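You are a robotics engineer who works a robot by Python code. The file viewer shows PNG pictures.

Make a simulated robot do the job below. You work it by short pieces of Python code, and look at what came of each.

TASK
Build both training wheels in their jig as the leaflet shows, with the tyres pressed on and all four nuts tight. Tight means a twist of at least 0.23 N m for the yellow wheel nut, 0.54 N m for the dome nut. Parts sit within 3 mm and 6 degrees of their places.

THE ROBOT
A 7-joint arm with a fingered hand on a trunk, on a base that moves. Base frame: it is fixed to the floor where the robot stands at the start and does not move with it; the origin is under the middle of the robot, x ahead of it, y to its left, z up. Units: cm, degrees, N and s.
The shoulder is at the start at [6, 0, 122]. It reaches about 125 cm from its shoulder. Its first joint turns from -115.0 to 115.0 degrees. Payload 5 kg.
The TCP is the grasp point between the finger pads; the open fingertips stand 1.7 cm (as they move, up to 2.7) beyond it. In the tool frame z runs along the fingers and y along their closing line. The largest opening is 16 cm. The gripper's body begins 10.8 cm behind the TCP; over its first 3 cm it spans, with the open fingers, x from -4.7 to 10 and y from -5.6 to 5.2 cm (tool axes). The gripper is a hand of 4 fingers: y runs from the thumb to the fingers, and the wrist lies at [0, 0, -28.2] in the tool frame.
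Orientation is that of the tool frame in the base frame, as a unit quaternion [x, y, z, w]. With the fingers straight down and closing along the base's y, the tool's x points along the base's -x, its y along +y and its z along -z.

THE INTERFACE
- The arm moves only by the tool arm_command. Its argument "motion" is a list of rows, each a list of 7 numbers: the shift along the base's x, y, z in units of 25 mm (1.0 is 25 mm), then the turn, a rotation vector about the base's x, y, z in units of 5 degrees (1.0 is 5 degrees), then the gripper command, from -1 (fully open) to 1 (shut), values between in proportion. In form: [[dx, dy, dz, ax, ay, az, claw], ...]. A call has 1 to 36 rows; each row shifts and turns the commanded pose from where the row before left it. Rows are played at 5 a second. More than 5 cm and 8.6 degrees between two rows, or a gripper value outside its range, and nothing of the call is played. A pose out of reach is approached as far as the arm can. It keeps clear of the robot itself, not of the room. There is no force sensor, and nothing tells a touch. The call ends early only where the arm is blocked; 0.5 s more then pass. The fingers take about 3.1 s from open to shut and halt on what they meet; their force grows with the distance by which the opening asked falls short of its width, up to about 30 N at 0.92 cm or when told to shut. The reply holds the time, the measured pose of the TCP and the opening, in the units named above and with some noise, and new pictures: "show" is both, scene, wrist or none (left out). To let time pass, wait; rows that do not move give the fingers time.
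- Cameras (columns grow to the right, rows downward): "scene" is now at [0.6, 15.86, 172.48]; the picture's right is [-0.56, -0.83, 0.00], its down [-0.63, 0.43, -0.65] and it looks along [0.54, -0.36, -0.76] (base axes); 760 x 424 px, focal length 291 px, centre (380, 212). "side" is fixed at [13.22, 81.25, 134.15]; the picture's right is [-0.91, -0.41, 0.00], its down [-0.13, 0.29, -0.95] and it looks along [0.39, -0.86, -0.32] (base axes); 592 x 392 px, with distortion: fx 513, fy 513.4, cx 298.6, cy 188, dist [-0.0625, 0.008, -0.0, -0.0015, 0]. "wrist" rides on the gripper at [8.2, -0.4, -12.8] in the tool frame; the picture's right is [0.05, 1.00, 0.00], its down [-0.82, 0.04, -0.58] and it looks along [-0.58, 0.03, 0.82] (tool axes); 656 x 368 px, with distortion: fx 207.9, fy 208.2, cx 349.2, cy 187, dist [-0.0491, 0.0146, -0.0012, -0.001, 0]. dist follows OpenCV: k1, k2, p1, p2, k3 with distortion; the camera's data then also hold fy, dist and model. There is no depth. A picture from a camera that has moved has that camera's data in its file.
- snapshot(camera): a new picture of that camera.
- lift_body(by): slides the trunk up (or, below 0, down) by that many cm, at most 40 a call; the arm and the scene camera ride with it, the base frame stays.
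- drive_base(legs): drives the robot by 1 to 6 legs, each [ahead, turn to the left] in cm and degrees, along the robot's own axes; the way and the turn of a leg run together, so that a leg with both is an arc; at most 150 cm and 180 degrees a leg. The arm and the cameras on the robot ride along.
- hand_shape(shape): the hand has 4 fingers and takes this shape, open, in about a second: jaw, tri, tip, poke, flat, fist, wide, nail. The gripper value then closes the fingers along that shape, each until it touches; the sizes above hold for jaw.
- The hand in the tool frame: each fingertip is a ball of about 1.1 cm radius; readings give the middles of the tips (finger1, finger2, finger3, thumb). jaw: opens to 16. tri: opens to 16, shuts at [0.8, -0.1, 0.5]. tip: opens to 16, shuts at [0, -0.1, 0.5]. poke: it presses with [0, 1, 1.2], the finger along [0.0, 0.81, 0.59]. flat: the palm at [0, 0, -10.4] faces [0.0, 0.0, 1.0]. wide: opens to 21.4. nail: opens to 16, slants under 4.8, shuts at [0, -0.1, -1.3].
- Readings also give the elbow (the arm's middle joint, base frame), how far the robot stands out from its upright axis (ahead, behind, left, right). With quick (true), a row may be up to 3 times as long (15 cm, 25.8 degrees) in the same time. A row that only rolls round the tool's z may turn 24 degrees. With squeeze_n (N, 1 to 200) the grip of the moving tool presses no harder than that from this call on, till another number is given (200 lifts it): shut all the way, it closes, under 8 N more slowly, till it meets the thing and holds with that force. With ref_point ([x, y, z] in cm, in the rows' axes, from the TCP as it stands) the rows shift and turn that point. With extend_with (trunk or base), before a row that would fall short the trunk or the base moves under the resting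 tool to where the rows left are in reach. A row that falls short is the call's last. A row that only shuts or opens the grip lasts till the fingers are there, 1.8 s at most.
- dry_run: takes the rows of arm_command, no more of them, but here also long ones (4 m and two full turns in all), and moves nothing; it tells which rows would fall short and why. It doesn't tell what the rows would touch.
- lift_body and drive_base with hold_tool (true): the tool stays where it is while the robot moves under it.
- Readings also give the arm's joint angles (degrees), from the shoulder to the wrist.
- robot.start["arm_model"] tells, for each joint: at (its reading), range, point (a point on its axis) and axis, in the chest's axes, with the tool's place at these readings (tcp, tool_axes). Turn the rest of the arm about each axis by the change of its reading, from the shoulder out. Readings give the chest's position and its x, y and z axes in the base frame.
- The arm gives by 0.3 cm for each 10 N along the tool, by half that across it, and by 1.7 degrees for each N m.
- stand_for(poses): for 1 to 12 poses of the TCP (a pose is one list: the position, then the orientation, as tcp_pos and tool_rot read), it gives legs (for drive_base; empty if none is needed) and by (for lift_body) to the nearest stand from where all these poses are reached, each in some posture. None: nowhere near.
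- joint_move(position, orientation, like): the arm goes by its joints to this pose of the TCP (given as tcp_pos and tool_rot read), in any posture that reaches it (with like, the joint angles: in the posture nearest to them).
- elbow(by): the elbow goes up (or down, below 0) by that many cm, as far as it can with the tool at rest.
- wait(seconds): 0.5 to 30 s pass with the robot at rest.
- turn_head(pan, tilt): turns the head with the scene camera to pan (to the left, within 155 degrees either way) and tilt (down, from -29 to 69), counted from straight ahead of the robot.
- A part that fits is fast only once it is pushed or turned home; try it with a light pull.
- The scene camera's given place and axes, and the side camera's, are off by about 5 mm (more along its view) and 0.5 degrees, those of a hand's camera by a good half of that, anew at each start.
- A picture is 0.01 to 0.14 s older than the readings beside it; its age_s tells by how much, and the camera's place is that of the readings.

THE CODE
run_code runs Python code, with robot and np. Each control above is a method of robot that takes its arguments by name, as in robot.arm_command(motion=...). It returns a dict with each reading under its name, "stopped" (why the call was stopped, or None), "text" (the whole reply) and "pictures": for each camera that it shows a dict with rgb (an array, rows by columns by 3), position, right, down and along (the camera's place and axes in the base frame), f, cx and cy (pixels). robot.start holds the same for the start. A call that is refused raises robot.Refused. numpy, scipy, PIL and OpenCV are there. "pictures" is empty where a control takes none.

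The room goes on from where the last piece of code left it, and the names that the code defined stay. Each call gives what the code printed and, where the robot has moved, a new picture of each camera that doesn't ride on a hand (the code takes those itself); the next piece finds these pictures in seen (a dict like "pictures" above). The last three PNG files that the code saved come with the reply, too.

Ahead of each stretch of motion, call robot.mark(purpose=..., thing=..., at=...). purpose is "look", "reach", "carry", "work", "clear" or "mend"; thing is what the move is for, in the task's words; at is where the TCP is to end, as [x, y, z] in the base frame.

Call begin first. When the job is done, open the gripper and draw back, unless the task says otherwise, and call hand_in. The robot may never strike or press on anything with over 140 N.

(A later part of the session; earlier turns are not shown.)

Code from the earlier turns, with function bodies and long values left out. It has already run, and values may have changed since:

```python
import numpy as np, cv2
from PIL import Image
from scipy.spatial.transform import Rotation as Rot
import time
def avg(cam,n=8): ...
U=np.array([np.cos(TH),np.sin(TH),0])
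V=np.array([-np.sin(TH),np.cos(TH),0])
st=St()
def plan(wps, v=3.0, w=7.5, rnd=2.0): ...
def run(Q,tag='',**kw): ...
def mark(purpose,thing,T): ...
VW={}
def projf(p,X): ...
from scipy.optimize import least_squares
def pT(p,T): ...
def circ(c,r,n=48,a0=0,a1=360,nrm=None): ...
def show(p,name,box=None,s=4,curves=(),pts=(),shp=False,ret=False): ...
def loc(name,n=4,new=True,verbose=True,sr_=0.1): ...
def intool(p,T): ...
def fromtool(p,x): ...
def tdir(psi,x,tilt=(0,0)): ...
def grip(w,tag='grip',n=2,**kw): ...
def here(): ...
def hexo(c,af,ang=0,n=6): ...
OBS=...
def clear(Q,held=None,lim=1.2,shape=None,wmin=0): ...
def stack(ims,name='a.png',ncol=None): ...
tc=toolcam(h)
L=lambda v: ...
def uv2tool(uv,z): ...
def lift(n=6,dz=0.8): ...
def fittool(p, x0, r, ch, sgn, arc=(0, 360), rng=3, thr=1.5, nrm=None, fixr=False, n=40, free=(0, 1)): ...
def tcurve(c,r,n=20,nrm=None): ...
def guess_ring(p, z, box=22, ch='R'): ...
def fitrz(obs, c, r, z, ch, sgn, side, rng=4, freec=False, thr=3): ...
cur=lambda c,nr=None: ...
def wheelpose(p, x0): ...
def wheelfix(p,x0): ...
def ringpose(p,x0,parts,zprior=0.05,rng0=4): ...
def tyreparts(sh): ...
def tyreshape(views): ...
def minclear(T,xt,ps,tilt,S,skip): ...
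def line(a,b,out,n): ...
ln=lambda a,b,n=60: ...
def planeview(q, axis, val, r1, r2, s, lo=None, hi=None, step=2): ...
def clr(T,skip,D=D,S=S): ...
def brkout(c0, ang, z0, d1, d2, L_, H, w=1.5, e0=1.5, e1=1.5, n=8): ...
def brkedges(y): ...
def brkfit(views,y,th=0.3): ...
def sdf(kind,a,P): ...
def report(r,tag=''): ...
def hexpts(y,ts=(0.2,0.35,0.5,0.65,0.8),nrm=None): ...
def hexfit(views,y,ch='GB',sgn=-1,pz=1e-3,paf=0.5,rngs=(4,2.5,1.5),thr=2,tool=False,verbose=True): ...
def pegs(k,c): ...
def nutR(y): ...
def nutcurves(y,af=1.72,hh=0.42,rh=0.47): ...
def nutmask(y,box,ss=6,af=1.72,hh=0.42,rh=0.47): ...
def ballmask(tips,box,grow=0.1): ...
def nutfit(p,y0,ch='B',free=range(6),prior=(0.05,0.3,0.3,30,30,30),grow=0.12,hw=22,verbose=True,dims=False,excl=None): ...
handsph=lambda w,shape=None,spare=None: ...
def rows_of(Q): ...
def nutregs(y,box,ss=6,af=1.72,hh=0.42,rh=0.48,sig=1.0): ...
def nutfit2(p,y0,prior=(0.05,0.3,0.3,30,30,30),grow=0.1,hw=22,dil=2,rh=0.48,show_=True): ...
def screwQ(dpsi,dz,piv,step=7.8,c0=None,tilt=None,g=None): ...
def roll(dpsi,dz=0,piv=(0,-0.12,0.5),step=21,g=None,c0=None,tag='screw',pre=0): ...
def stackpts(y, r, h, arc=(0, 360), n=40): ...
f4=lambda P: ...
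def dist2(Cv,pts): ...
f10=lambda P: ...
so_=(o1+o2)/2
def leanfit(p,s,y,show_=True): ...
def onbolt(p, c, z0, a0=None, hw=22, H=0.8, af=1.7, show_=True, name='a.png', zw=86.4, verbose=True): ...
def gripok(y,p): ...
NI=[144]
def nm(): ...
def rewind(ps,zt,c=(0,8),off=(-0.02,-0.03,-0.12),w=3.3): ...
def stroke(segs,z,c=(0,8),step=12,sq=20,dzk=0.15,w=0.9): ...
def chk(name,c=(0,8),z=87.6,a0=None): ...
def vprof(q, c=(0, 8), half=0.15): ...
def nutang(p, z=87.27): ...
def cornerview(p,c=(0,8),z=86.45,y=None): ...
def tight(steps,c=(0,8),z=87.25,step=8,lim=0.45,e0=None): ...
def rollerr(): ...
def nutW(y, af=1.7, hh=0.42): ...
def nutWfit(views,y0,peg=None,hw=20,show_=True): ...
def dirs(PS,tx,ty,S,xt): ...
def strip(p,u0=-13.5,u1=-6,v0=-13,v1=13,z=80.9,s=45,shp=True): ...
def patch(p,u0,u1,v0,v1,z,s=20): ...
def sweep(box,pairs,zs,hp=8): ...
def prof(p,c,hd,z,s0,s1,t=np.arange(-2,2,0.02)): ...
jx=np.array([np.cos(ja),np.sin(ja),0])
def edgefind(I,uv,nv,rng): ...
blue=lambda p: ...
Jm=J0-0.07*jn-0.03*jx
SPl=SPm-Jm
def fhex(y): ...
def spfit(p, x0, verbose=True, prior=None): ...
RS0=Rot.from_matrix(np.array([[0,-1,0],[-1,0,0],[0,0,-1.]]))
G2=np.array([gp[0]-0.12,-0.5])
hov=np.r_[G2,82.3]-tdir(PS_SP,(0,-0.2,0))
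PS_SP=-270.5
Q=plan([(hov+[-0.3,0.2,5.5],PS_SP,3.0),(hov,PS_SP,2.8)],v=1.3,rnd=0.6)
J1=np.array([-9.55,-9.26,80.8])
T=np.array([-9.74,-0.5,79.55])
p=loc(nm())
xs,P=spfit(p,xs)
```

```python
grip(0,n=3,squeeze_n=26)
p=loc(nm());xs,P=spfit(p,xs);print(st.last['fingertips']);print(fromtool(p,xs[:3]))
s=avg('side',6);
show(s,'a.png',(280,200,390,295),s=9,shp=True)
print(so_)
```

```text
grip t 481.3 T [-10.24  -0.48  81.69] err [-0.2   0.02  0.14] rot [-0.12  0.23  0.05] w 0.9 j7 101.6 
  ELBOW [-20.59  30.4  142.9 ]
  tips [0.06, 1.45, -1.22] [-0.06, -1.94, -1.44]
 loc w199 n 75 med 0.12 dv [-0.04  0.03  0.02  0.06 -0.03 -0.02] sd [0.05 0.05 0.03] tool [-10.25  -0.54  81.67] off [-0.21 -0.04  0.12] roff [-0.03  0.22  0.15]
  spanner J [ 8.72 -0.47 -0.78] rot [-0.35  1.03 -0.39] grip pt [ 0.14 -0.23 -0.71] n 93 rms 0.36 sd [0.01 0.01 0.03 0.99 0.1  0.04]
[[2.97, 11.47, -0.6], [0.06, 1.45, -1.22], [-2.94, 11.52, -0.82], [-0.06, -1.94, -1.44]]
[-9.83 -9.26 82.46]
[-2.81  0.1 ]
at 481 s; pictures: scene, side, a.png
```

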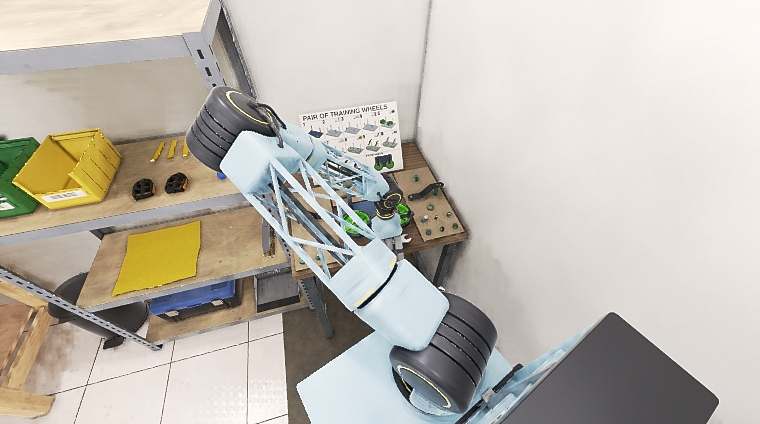

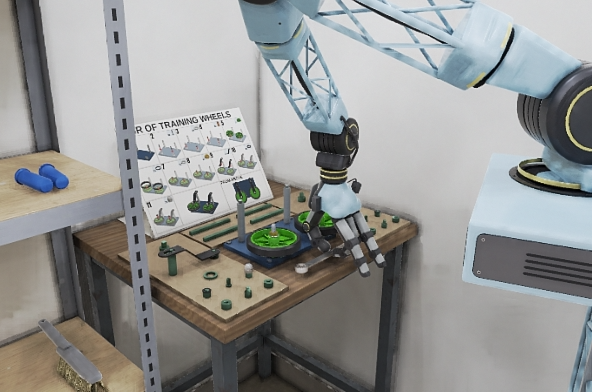

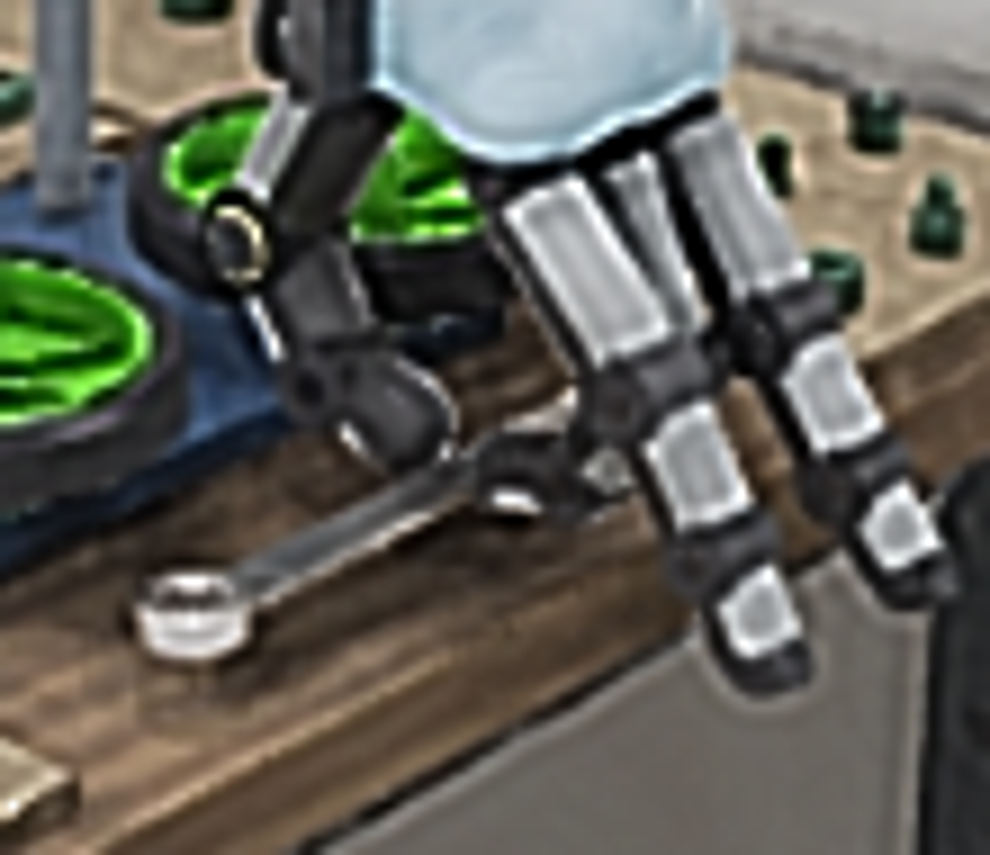

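```python
time.sleep(2.0)
p=loc(nm());xs,P=spfit(p,xs);print(st.last['fingertips'])
def spR(xs): return Rot.from_rotvec(xs[3:],degrees=True)*RS0
def jawhead(psi,xs):
    d=tdir(psi,spR(xs).apply(jx));return np.degrees(np.arctan2(d[1],d[0]))
def spheld(xs):
    P=[[-9.97+0.007*v,v,80.65,0.55] for v in np.arange(-6,8,1.0)];P=[[a+s_,b,c,d_] for a,b,c,d_ in P for s_ in(-0.45,0.45)]
    P+=[[-9.92+np.cos(a),9.38+np.sin(a),80.7,0.55] for a in np.arange(0,6.2,0.8)]
    P+=[[-9.9+1.6*np.cos(a),-9.0+1.6*np.sin(a),80.48,0.35] for a in np.radians(np.arange(-35,246,20))]
    P=np.array(P);return np.c_[xs[:3]+spR(xs).apply(P[:,:3]-Jm),P[:,3]]
def jwp(J,psi,xs,off=None): return np.array(J,float)-tdir(psi,xs[:3])-(st.off if off is None else np.array(off))
aR=55.0;ps=-140+((aR-jawhead(-140,xs)+30)%60-30);print(ps,jawhead(ps,xs))
jd=np.array([np.cos(np.radians(jawhead(ps,xs))),np.sin(np.radians(jawhead(ps,xs))),0])
CRn=np.array([0.0,-8.01,0]);of=(-0.08,-0.03,0.15)
wps=[(here()+[-0.6,0,5.2],None),(jwp((-8.5,-10.5,90.2),-240,xs,of),-240),(jwp((-5,-11,90.5),-195,xs,of),-195),(jwp(CRn-2.6*jd+[0,0,89.6],ps-8,xs,of),ps-8),(jwp(CRn-0.25*jd+[0,0,88.4],ps,xs,of),ps)]
Q=plan(wps,v=2.2,w=7);print(len(Q));OBS.pop('spanner',None);clear(Q,held=spheld(xs),lim=1.2,wmin=1.2)
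print(robot.dry_run(motion=rows_of(Q))['text'])
```

```text
loc w200 n 75 med 0.11 dv [-0.04  0.03  0.03  0.07 -0.03 -0.03] sd [0.05 0.05 0.03] tool [-10.25  -0.54  81.67] off [-0.21 -0.04  0.12] roff [-0.03  0.22  0.15]
  spanner J [ 8.72 -0.47 -0.78] rot [-0.48  1.02 -0.4 ] grip pt [ 0.14 -0.23 -0.71] n 93 rms 0.36 sd [0.01 0.01 0.03 1.   0.1  0.04]
[[2.97, 11.47, -0.6], [0.06, 1.45, -1.22], [-2.94, 11.52, -0.82], [-0.06, -1.94, -1.44]]
-140.40537422348717 55.0
23
  clear: {'whlR': (1.02, '0%', [0.0, -6.0, -5.0]), 'table': (1.09, '0%', 'held'), 'boltR': (0.1, '93%', 'held'), 'ynutR': (0.31, '98%', 'held'), 'hubR': (1.17, '98%', 'held')}
every row is in reach
fingertips at the last pose, as now bent (base frame): [[55.7, -43.0, 88.3], [49.3, -34.7, 88.9], [50.1, -45.3, 88.5], [48.1, -31.6, 89.1]]
at 481 s; pictures: scene, side
```

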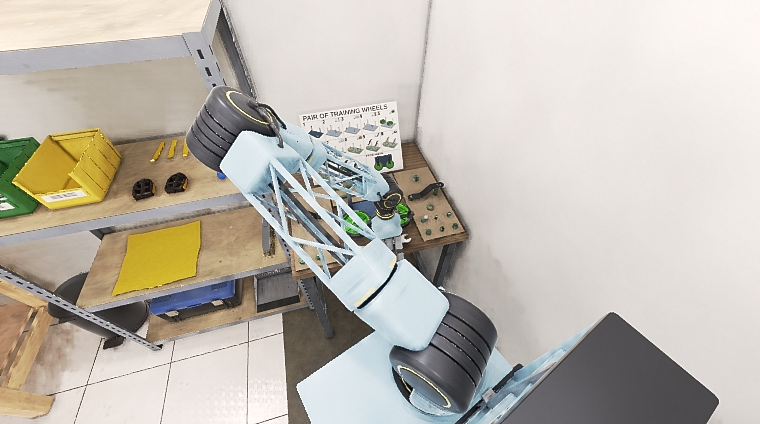

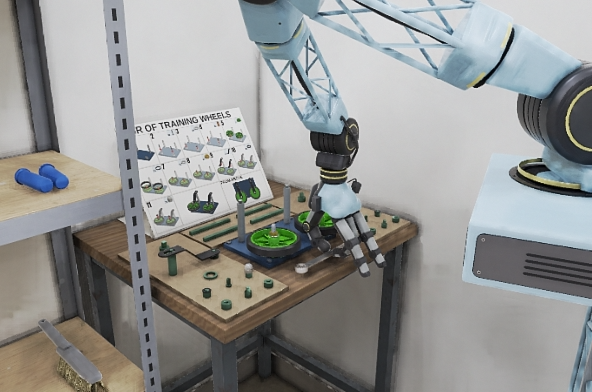

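```python
wps=[(here()+[-0.6,0,5.2],None),(jwp((-8.5,-10.5,90.2),-245,xs,of),-245),(jwp((-5.5,-10.3,91),-205,xs,of),-205),(jwp((-2,-9,90.9),-168,xs,of),-168),(jwp(CRn+[0,0,90.25],ps,xs,of),ps)]
Q=plan(wps,v=2.2,w=7);b=clear(Q,held=spheld(xs),lim=1.2,wmin=1.2)
mark('carry','spanner',jwp(CRn+[0,0,87.2],ps,xs,(0,0,0)))
run(Q,'to right nut')
p=loc(nm(),n=6);xs,P=spfit(p,xs);print(st.last['fingertips']);print(fromtool(p,xs[:3]))
stack([show(p,'',(120,0,560,300),s=2,ret=True),show(p,'',(300,0,390,75),s=8,shp=True,curves=[projf(tc,P),hexo([0,-8.01,87.21],1.7,55,3)],ret=True)],'a.png')
```

```text
clear: {'whlR': (1.02, '0%', [0.0, -6.0, -5.0]), 'table': (1.09, '0%', 'held'), 'boltR': (0.7, '87%', 'held')}
to right nut t 486.3 T [ -6.37 -13.85  89.65] err [-0.04  0.05  0.33] rot [-0.3  -0.17 -0.1 ] w 0.86 j7 -22.9 
 loc w201 n 44 med 0.09 dv [ 0.03  0.01 -0.09  0.03  0.   -0.01] sd [0.05 0.03 0.05] tool [ -6.38 -14.05  89.58] off [-0.04 -0.15  0.26] roff [-0.23 -0.26  0.  ]
  spanner J [ 8.72 -0.53 -0.77] rot [-0.86  1.68 -0.88] grip pt [ 0.15 -0.22 -0.6 ] n 53 rms 0.52 sd [0.01 0.01 0.03 1.2  0.82 0.09]
[[2.94, 11.47, -0.59], [0.06, 1.45, -1.22], [-2.94, 11.52, -0.82], [0.02, -1.91, -1.31]]
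[-0.   -8.08 90.35]
at 486 s; pictures: scene, side, a.png
```

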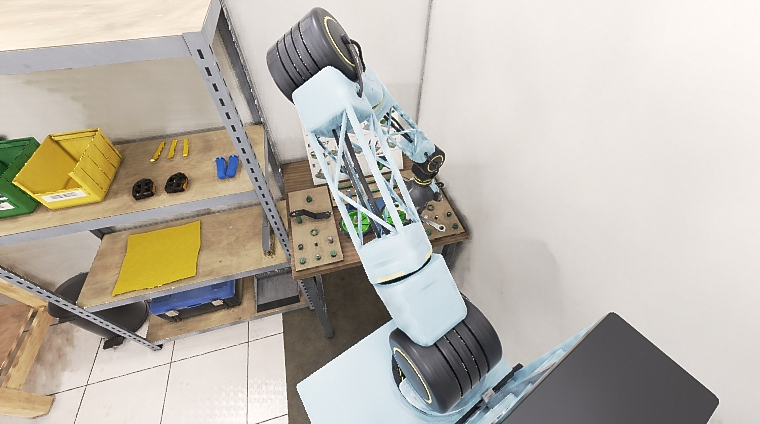

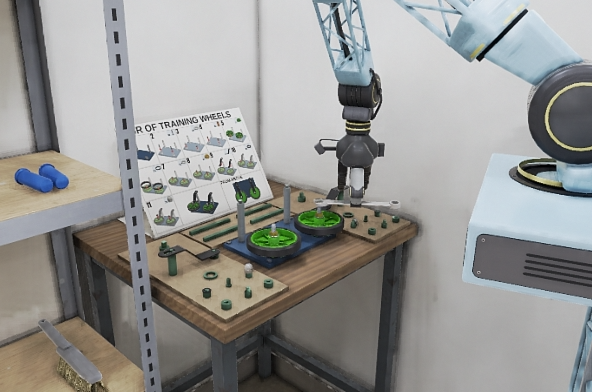

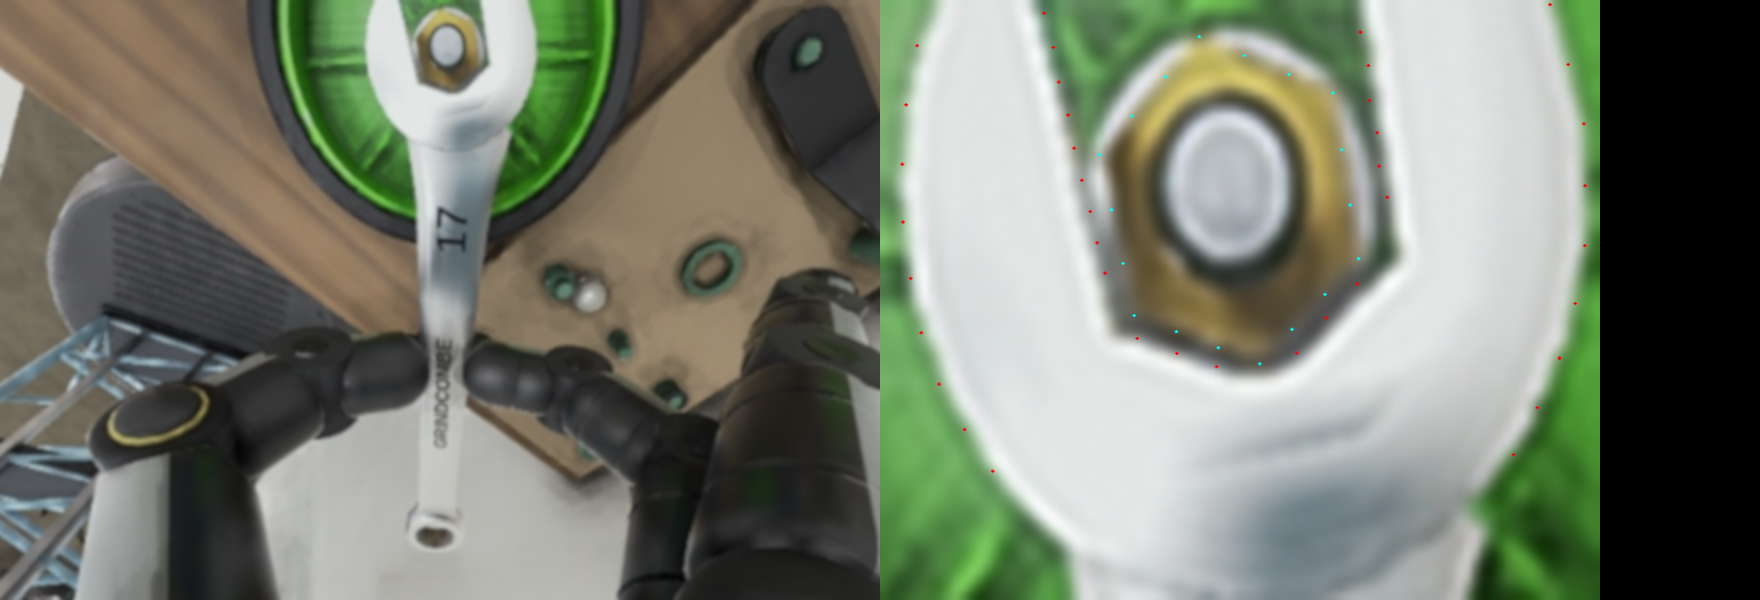

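```python
def hextop(p,y0,z,af=1.70,chf=lambda I:I[...,0]-0.5*I[...,2]-0.5*I[...,1]+0*I[...,0],thr=4,mask=None):
    I=np.asarray(p['rgb'],np.float32);Lm=I.mean(2)+30;C=np.ascontiguousarray(150*chf(I)/Lm);y=np.array(y0,float)
    def model(y):
        P=[];N=[]
        for k in range(6):
            a=np.radians(y[2]+30+60*k);n=np.array([np.cos(a),np.sin(a),0]);t=np.array([-n[1],n[0],0])
            for s in np.linspace(-0.36,0.36,7): P.append([y[0],y[1],z]+n*(af/2+y[3])+t*s);N.append(n)
        return np.array(P),np.array(N)
    for rng in(2.5,1.5):
        P,N=model(y);uv=pT(p,P);tn=pT(p,P+0.03*np.cross([0,0,1],N))-uv;nv=np.c_[tn[:,1],-tn[:,0]];nv/=np.linalg.norm(nv,axis=1)[:,None];nv*=np.sign(((pT(p,P+0.03*N)-uv)*nv).sum(1))[:,None]
        d,ok=edgefind(C*25/thr,uv,nv,rng);E=uv+nv*d[:,None]
        so=least_squares(lambda y:np.r_[((pT(p,model(y)[0])-E)*nv).sum(1)[ok],y[3]/0.05],y,loss='cauchy',f_scale=0.3,x_scale=[.02,.02,1,.02]);y=so.x
    return y,model(y)[0],ok.sum(),np.sqrt(np.mean(so.fun**2))
def jawrel(p,xs,y,z):
    R=spR(xs);J=fromtool(p,xs[:3]);d=p['R'].apply(R.apply(jx));hd=np.degrees(np.arctan2(d@V,d@U));a=np.radians(hd);e=np.array(y[:2])-J[:2]
    print('  J',J,'jaw heading %.1f'%hd,'| nut',np.round(y,2),'| nut ahead %.3f left %.3f angle %.1f'%(e@[np.cos(a),np.sin(a)],e@[-np.sin(a),np.cos(a)],(y[2]-hd+30)%60-30))
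    return J,hd
def sptab(p,xs): return np.array([fromtool(p,q) for q in xs[:3]+spR(xs).apply(SPl)])
def sideov(p,xs,box,s_=9,extra=()):
    s=avg('side',6);T=sptab(p,xs);return show(s,'',box,s=s_,shp=True,ret=True,curves=[pT(s,T)+so_]+[pT(s,e)+so_ for e in extra])
p=L('w201');y,Ph,n_,r_=hextop(p,[0,-8.01,55,0],87.21);print(n_,r_);jawrel(p,xs,y,87.21)
x200=np.array([8.72,-0.47,-0.78,-0.4,1.02,-0.4])
stack([sideov(p,xs,(305,185,415,230),10,[hexo([0,-8,87.21],1.7,55,2),circ([0,-8,89.15],.4,8)[0]]),sideov(p,x200,(305,185,415,230),10)],'a.png',1)
show(p,'b.png',(305,0,385,290),s=5,shp=True,curves=[sptab(p,xs),Ph,sptab(p,x200)])
```

```text
42 0.37468505825920445
  J [-0.   -8.08 90.35] jaw heading 55.5 | nut [ 0.01 -8.01 54.87 -0.01] | nut ahead 0.059 left 0.029 angle -0.6
at 486 s; pictures: a.png, b.png
```

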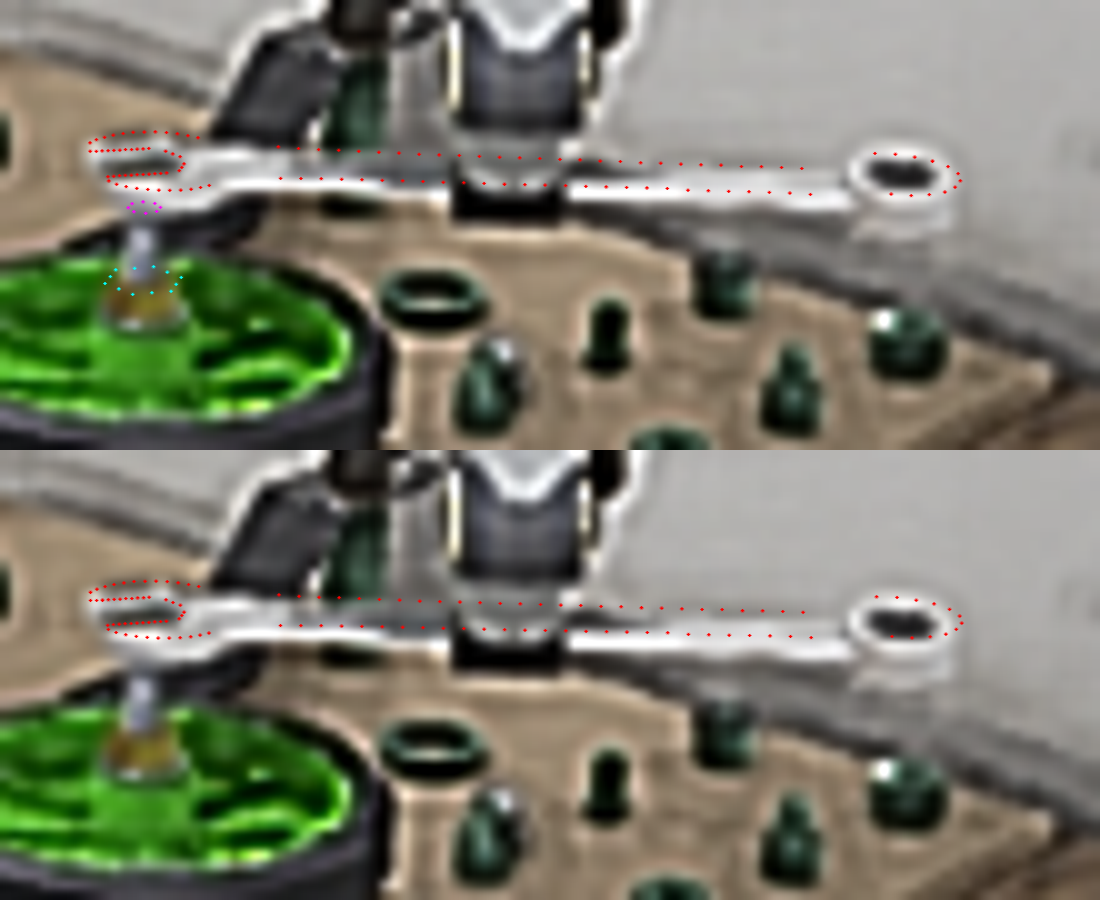

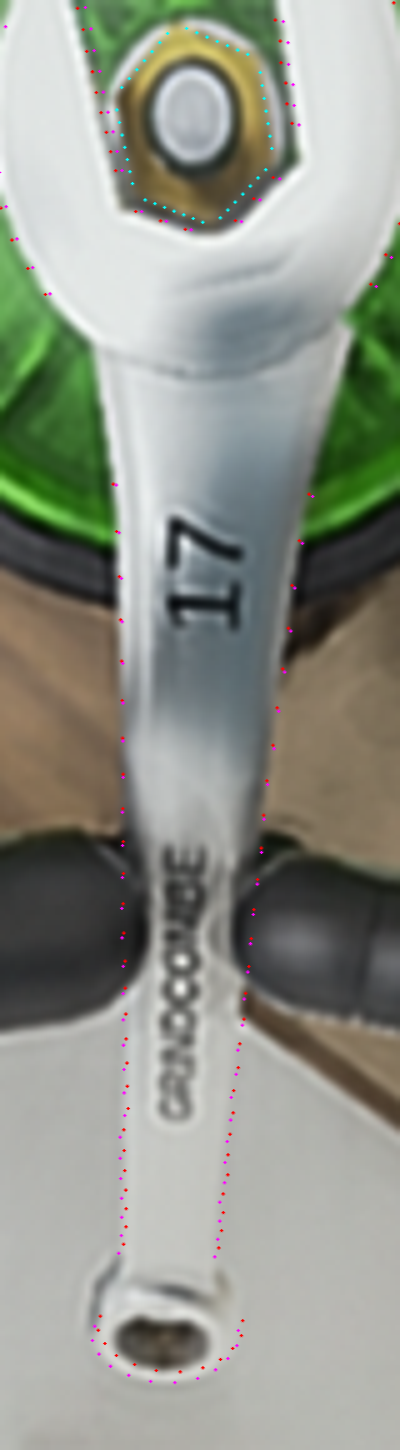

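```python
def jmove(dJ=(0,0,0),dpsi=0,n=None,tag='',step=5,vz=0.8,**kw):
    # shift the jaw's centre by dJ and turn about it by dpsi
    dJ=np.array(dJ,float);J=here()+tdir(st.psi,xs[:3],st.tilt);n=n or max(1,int(np.ceil(max(abs(dpsi)/step,np.linalg.norm(dJ)/vz))))
    sp=np.ones(n)
    if n>2: sp[0]=sp[-1]=0.5
    t=np.cumsum(sp)/sp.sum()
    return run(np.array([np.r_[J+dJ*a-tdir(st.psi+dpsi*a,xs[:3],st.tilt),st.psi+dpsi*a,st.tilt,st.g] for a in t]),tag,**kw)
def jlook(y0,z=87.21,pic=True,hx=True):
    global xs
    p=loc(nm(),n=6,verbose=False);xs,P=spfit(p,xs,verbose=False,prior=[0.3,0.5,0.2,1,0.7,3]);e=np.degrees((p['R']*st.R.inv()).as_rotvec());t=st.last['fingertips']
    print('w%d psi %.1f off'%(NI[0],st.psi),st.off,'rot err tool',p['R'].inv().apply(e),'xs',xs,'f2',t[1],'th',t[3])
    y,Ph,n_,r_=hextop(p,y0,z);J,hd=jawrel(p,xs,y,z)
    im=show(p,'',(305,0,385,70),s=7,shp=True,ret=True,curves=[projf(tc,P),Ph])
    if pic: Image.fromarray(im).save('a.png')
    return p,y,J,hd,im
def jv(hd,ahead,left): a=np.radians(hd);return np.array([ahead*np.cos(a)-left*np.sin(a),ahead*np.sin(a)+left*np.cos(a),0])
xs=np.array([8.72,-0.53,-0.77,-0.5,1.3,-0.85])
mark('work','right yellow wheel nut',jwp(CRn+[0,0,87.2],ps,xs,(0,0,0)))
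jmove(jv(55.5,-0.08,0.03)+[0,0,88.1-90.35],-0.6,tag='down')
p,y,J,hd,im=jlook([0.01,-8.01,55,0])
stack([im,sideov(p,xs,(305,195,375,235),10,[hexo([0,-8,87.21],1.7,55,2)])],'a.png')
```

```text
down t 487.3 T [ -6.58 -13.9   87.35] err [-0.11 -0.02  0.28] rot [-0.05 -0.16  0.14] w 0.86 j7 -24.3 
w202 psi -141.0 off [-0.02 -0.24  0.36] rot err tool [-0.24 -0.   -0.04] xs [ 8.7  -0.54 -0.79 -1.25  1.55 -0.84] f2 [0.06, 1.45, -1.22] th [0.02, -1.91, -1.31]
  J [-0.07 -8.22 88.21] jaw heading 54.9 | nut [ 0.02 -8.01 54.42 -0.02] | nut ahead 0.215 left 0.046 angle -0.5
at 487 s; pictures: scene, side, a.png
```

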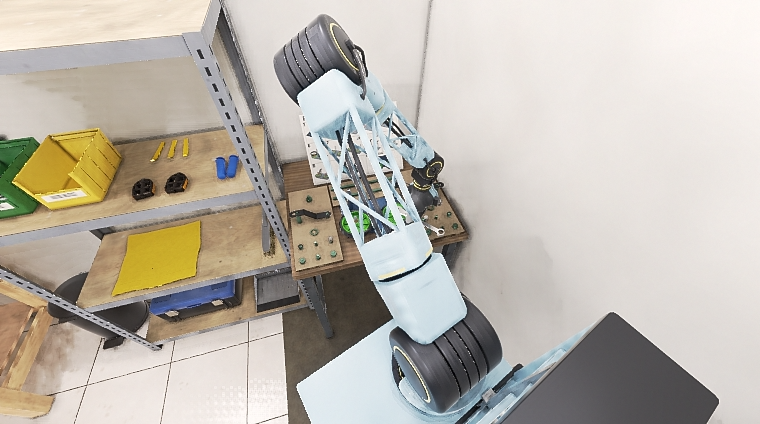

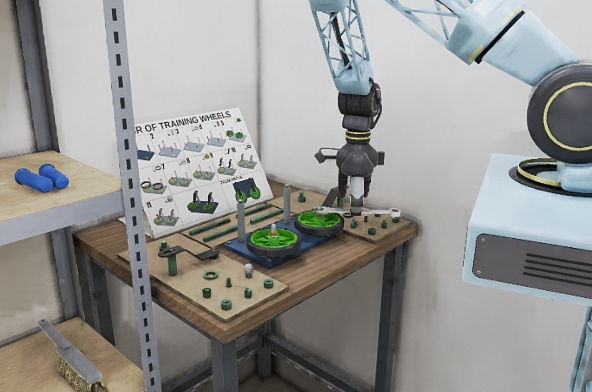

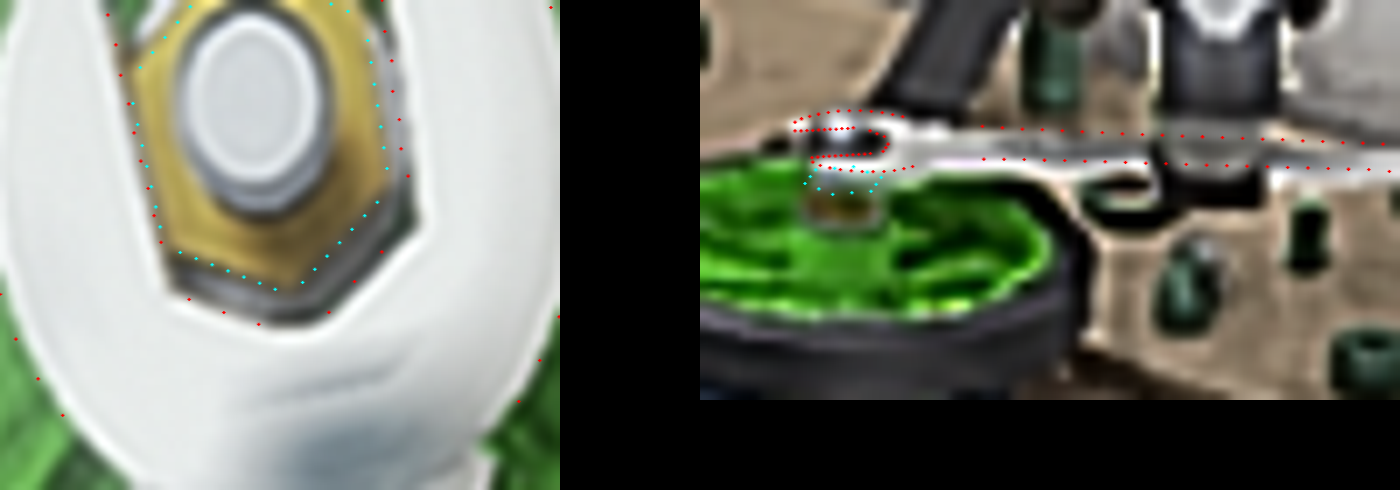

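```python
jmove(jv(hd,0.04,0.05)+[0,0,-0.2],-0.4,tag='align')
p,y,J,hd,im=jlook(y)
a=np.radians(hd);lat=(y[:2]-J[:2])@[-np.sin(a),np.cos(a)]
if abs(lat)<0.035:
    jmove(jv(hd,0,lat*0.7)+[0,0,-0.6],0,n=3,tag='down')
    p,y,J,hd,im2=jlook(y)
    stack([im,im2,sideov(p,xs,(305,195,375,235),10,[hexo([0,-8,87.21],1.7,55,2)])],'a.png')
```

```text
align t 487.9 T [ -6.59 -13.84  87.15] err [-0.06 -0.06  0.28] rot [-0.2  -0.11 -0.04] w 0.86 j7 -24.1 
w203 psi -141.4 off [-0.03 -0.23  0.3 ] rot err tool [-0.2  -0.04  0.01] xs [ 8.7  -0.55 -0.86 -1.63  1.96 -0.89] f2 [0.06, 1.45, -1.22] th [0.02, -1.91, -1.31]
  J [-0.1  -8.16 88.02] jaw heading 54.5 | nut [ 0.03 -7.98 56.2   0.02] | nut ahead 0.212 left -0.002 angle 1.7
down t 489.0 T [ -6.5  -13.8   86.55] err [ 0.03 -0.03  0.28] rot [-0.1  -0.05 -0.04] w 0.74 j7 -24.6 
w204 psi -141.4 off [-0.01 -0.24  0.3 ] rot err tool [-0.29  0.05 -0.01] xs [ 8.7  -0.58 -0.97 -2.15  2.2  -1.38] f2 [0.05, 1.44, -1.09] th [-0.04, -1.81, -1.39]
  J [-0.1  -8.13 87.54] jaw heading 55.0 | nut [ 0.02 -8.01 54.94  0.02] | nut ahead 0.172 left -0.036 angle -0.1
at 489 s; pictures: scene, side
```

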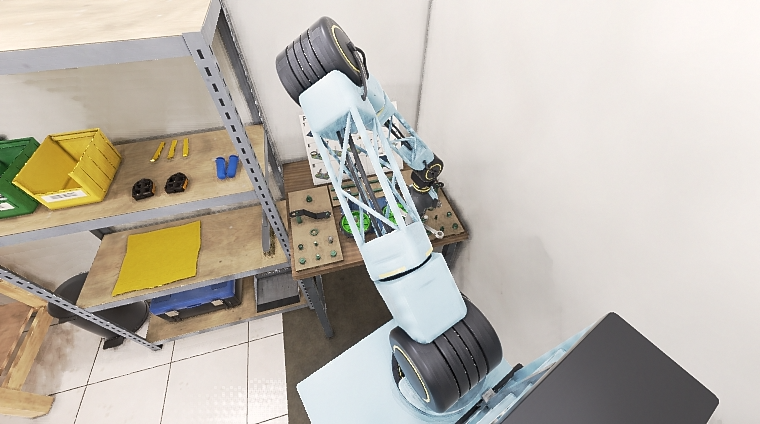

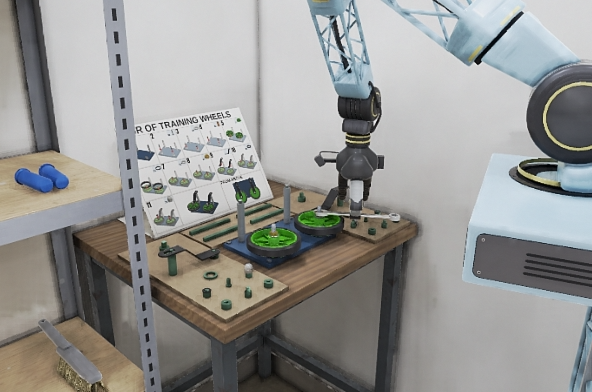

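```python
p=L('w204')
stack([im,im2],'c.png')
Image.fromarray(sideov(p,xs,(300,190,415,235),11,[hexo([0,-8,87.21],1.7,55,2)])).save('d.png')
stack([show(L(k),'',(305,130,385,290),s=5,shp=True,ret=True) for k in('w200','w201','w203','w204')],'e.png')
```

```text
at 489 s; pictures: c.png, d.png, e.png
```

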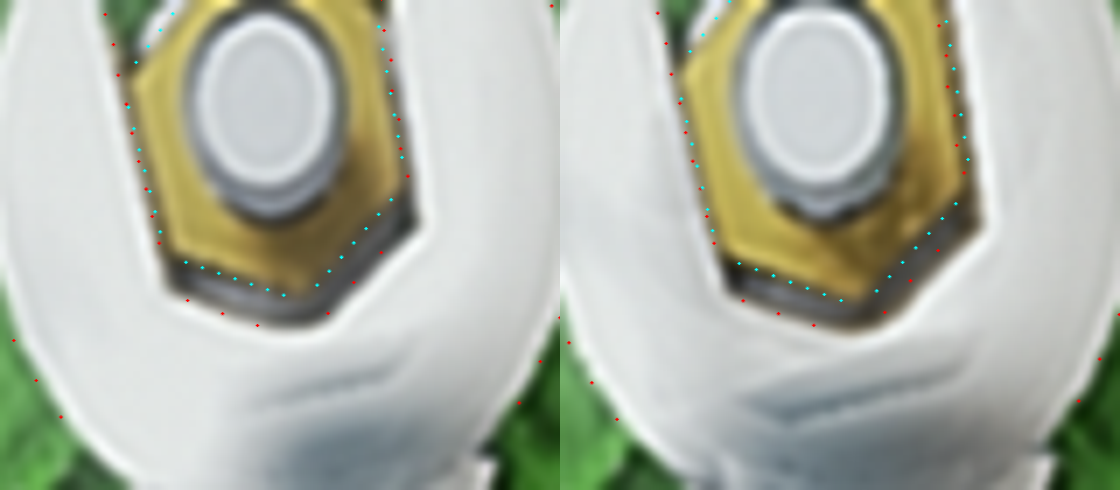

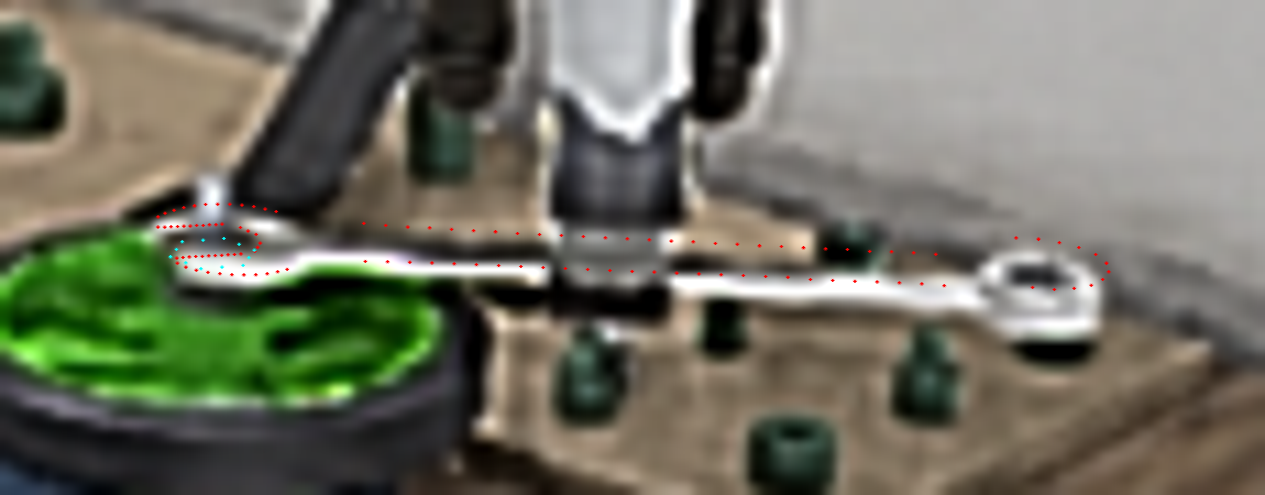

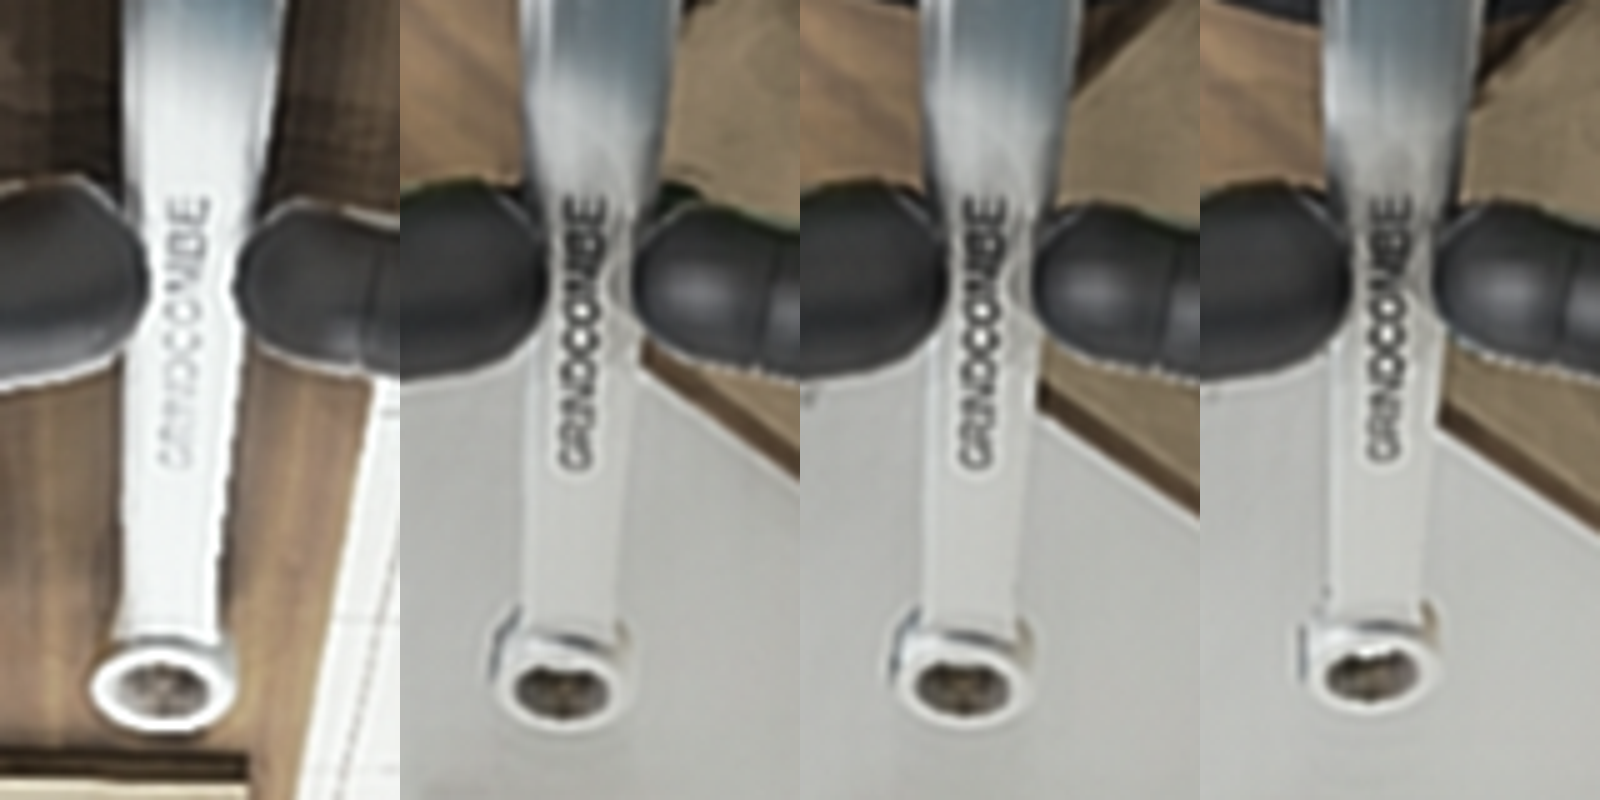

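```python
def holemom(p,c=(338,267)):
    I=np.asarray(p['rgb'],np.float32).mean(2);x0,y0=int(c[0])-16,int(c[1])-13;A=cv2.resize(I[y0:y0+26,x0:x0+32],None,fx=8,fy=8,interpolation=cv2.INTER_CUBIC)
    th=(np.percentile(A,70)+np.percentile(A,6))/2+8;n,lab,stt,cen=cv2.connectedComponentsWithStats((A<th).astype(np.uint8));k=1+np.argmax(stt[1:,4])
    cn=max(cv2.findContours((lab==k).astype(np.uint8),cv2.RETR_EXTERNAL,cv2.CHAIN_APPROX_NONE)[0],key=len);M=cv2.moments(cv2.convexHull(cn))
    return np.array([x0+(M['m10']/M['m00']+.5)/8-.5,y0+(M['m01']/M['m00']+.5)/8-.5,0.5*np.degrees(np.arctan2(2*M['mu11'],M['mu20']-M['mu02'])),np.sqrt(M['m00'])/8])
for k in('w201','w202','w203','w204'): print(k,holemom(VW[k]))
for rho in(0,5,10):
    x=x200.copy();x[3]=rho;c=x[:3]+spR(x).apply(circ([-9.92,9.38,81.25],0.92,40)[0]-Jm);uv=projf(tc,c);M=cv2.moments(uv.astype(np.float32));print(rho,uv.mean(0),0.5*np.degrees(np.arctan2(2*M['mu11'],M['mu20']-M['mu02'])))
s=avg('side',12)
ims=[]
for rho in(0,6,12):
    x=np.array([8.7,-0.58,-0.87,rho,2.3,-1.38]);T=sptab(p,x);ims.append(show(s,'',(308,200,408,226),s=13,shp=True,ret=True,curves=[pT(s,T)+so_]))
ims.append(show(s,'',(308,200,408,226),s=13,shp=True,ret=True))
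stack(ims,'a.png',1)
show(p,'b.png',(305,0,385,70),s=12,shp=True)
```

```text
w201 [336.68 268.04   4.27  12.15]
w202 [336.71 268.03   4.19  12.15]
w203 [336.91 267.24   4.76  12.29]
w204 [338.85 264.7   -5.5   11.93]
0 [337.31 268.04] 1.5353726239213434
5 [337.56 267.94] -5.036765947961446
10 [337.79 267.82] -11.470570254220226
at 489 s; pictures: a.png, b.png
```

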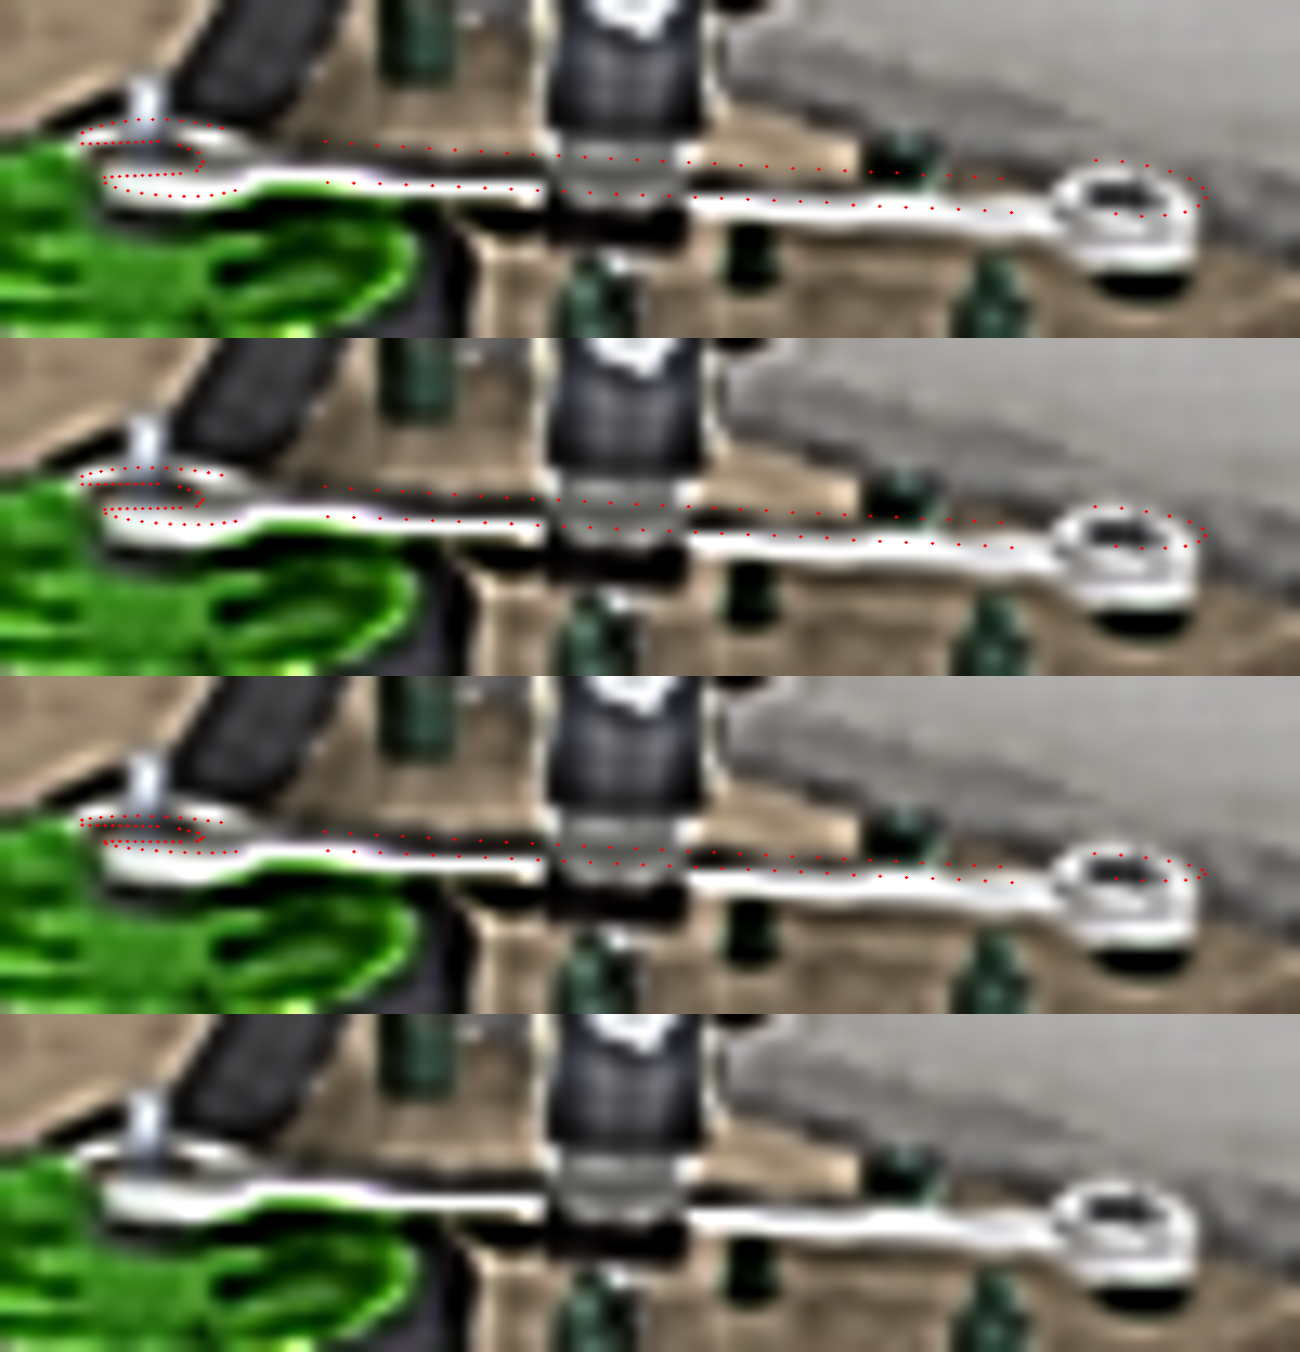

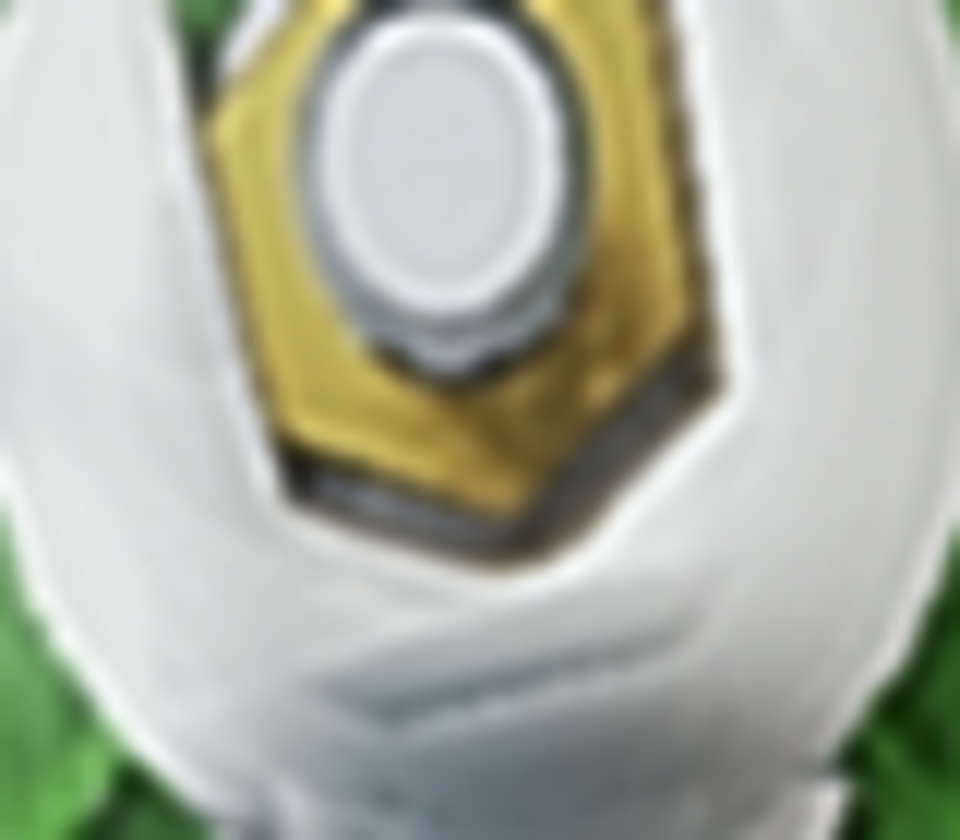

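```python
def jmove(dJ=(0,0,0),dpsi=0,n=None,tag='',step=5,vz=0.8,tilt=None,**kw):
    dJ=np.array(dJ,float);xm=xs[:3]+[0,0,0.4];J=here()+tdir(st.psi,xm,st.tilt);t1=st.tilt if tilt is None else np.array(tilt,float)
    n=n or max(1,int(np.ceil(max(abs(dpsi)/step,np.linalg.norm(dJ)/vz,np.abs(t1-st.tilt).max()/2))))
    sp=np.ones(n)
    if n>2: sp[0]=sp[-1]=0.5
    t=np.cumsum(sp)/sp.sum();tl=lambda a:st.tilt+(t1-st.tilt)*a
    return run(np.array([np.r_[J+dJ*a-tdir(st.psi+dpsi*a,xm,tl(a)),st.psi+dpsi*a,tl(a),st.g] for a in t]),tag,**kw)
RHO=[5.5]
def jlook(y0,z=87.21,pic=True):
    global xs
    p=loc(nm(),n=6,verbose=False);x0=xs.copy();x0[3]=RHO[0];x0[2]=ZJ[0];xs,P=spfit(p,x0,verbose=False,prior=[0.3,0.5,0.03,0.3,0.4,3]);e=np.degrees((p['R']*st.R.inv()).as_rotvec());t=st.last['fingertips']
    uvr=projf(tc,(xs[:3]+spR(xs).apply(np.array([-9.92,9.38,81.25])-Jm))[None])[0]
    try: hm=holemom(p,uvr)
    except Exception: hm=None
    print('w%d psi %.1f off'%(NI[0],st.psi),st.off,'rot err tool',p['R'].inv().apply(e),'xs',xs,'f2',t[1],'th',t[3],'hole',hm)
    y,Ph,n_,r_=hextop(p,y0,z);J,hd=jawrel(p,xs,y,z)
    im=show(p,'',(305,0,385,70),s=7,shp=True,ret=True,curves=[projf(tc,P),Ph])
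    if pic: Image.fromarray(im).save('a.png')
    return p,y,J,hd,im
ZJ=[-0.87];xs=np.array([8.7,-0.56,-0.87,5.5,2.3,-1.38])
jmove(jv(55,0.1,-0.02)+[0,0,-0.12],0,tilt=(-5,-1.3),tag='seat')
p,y,J,hd,im=jlook(y,pic=False)
stack([im,sideov(p,xs,(305,195,415,235),10,[hexo([0,-8,87.21],1.7,55,2)])],'f.png')
```

```text
seat t 490.1 T [ -6.5  -13.81  86.59] err [-0.07 -0.08  0.2 ] rot [ 0.12 -0.    0.09] w 0.12 j7 -26.2 
w205 psi -141.4 off [-0.1  -0.29  0.22] rot err tool [-0.06  0.14  0.01] xs [ 8.83 -0.54 -0.87  5.5   2.27  1.23] f2 [-0.01, 0.51, -1.61] th [0.0, -1.33, -1.55] hole [330.5  263.5    0.    28.72]
  J [-0.01 -8.03 87.26] jaw heading 52.4 | nut [-0.07 -7.91 50.75  0.01] | nut ahead 0.051 left 0.122 angle -1.7
at 490 s; pictures: scene, side
```

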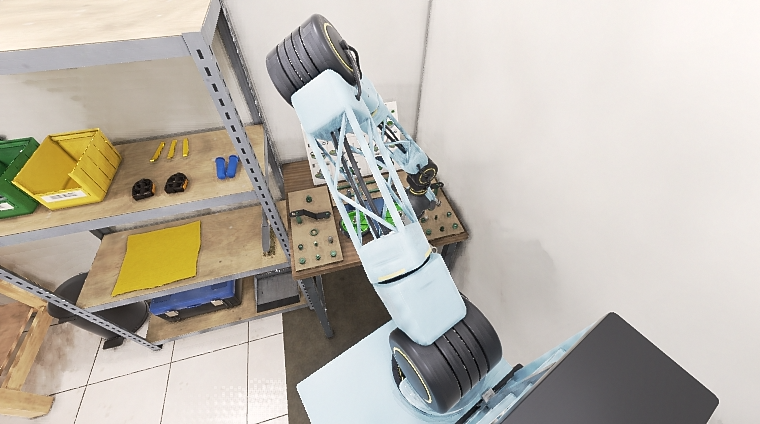

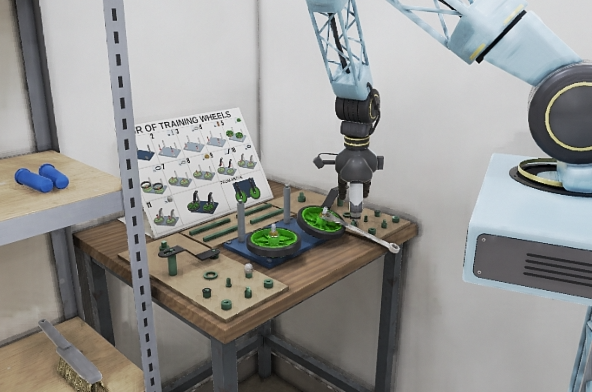

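```python
p=loc(nm(),n=6);s=avg('side',10);sc=avg('scene',6)
show(p,'g.png',s=2)
show(s,'h.png',(280,170,420,280),s=8,shp=True)
show(sc,'i.png',(360,170,480,270),s=8,shp=True)
print(st.last['fingertips'])
```

```text
loc w206 n 46 med 0.11 dv [-0.07 -0.07 -0.11  0.02  0.01  0.03] sd [0.04 0.03 0.04] tool [ -6.53 -14.01  86.63] off [-0.09 -0.28  0.24] roff [ 0.05 -0.14  0.  ]
[[3.04, 10.72, -0.21], [-0.01, 0.51, -1.61], [-3.0, 11.28, -0.52], [0.0, -1.33, -1.55]]
at 490 s; pictures: g.png, h.png, i.png
```

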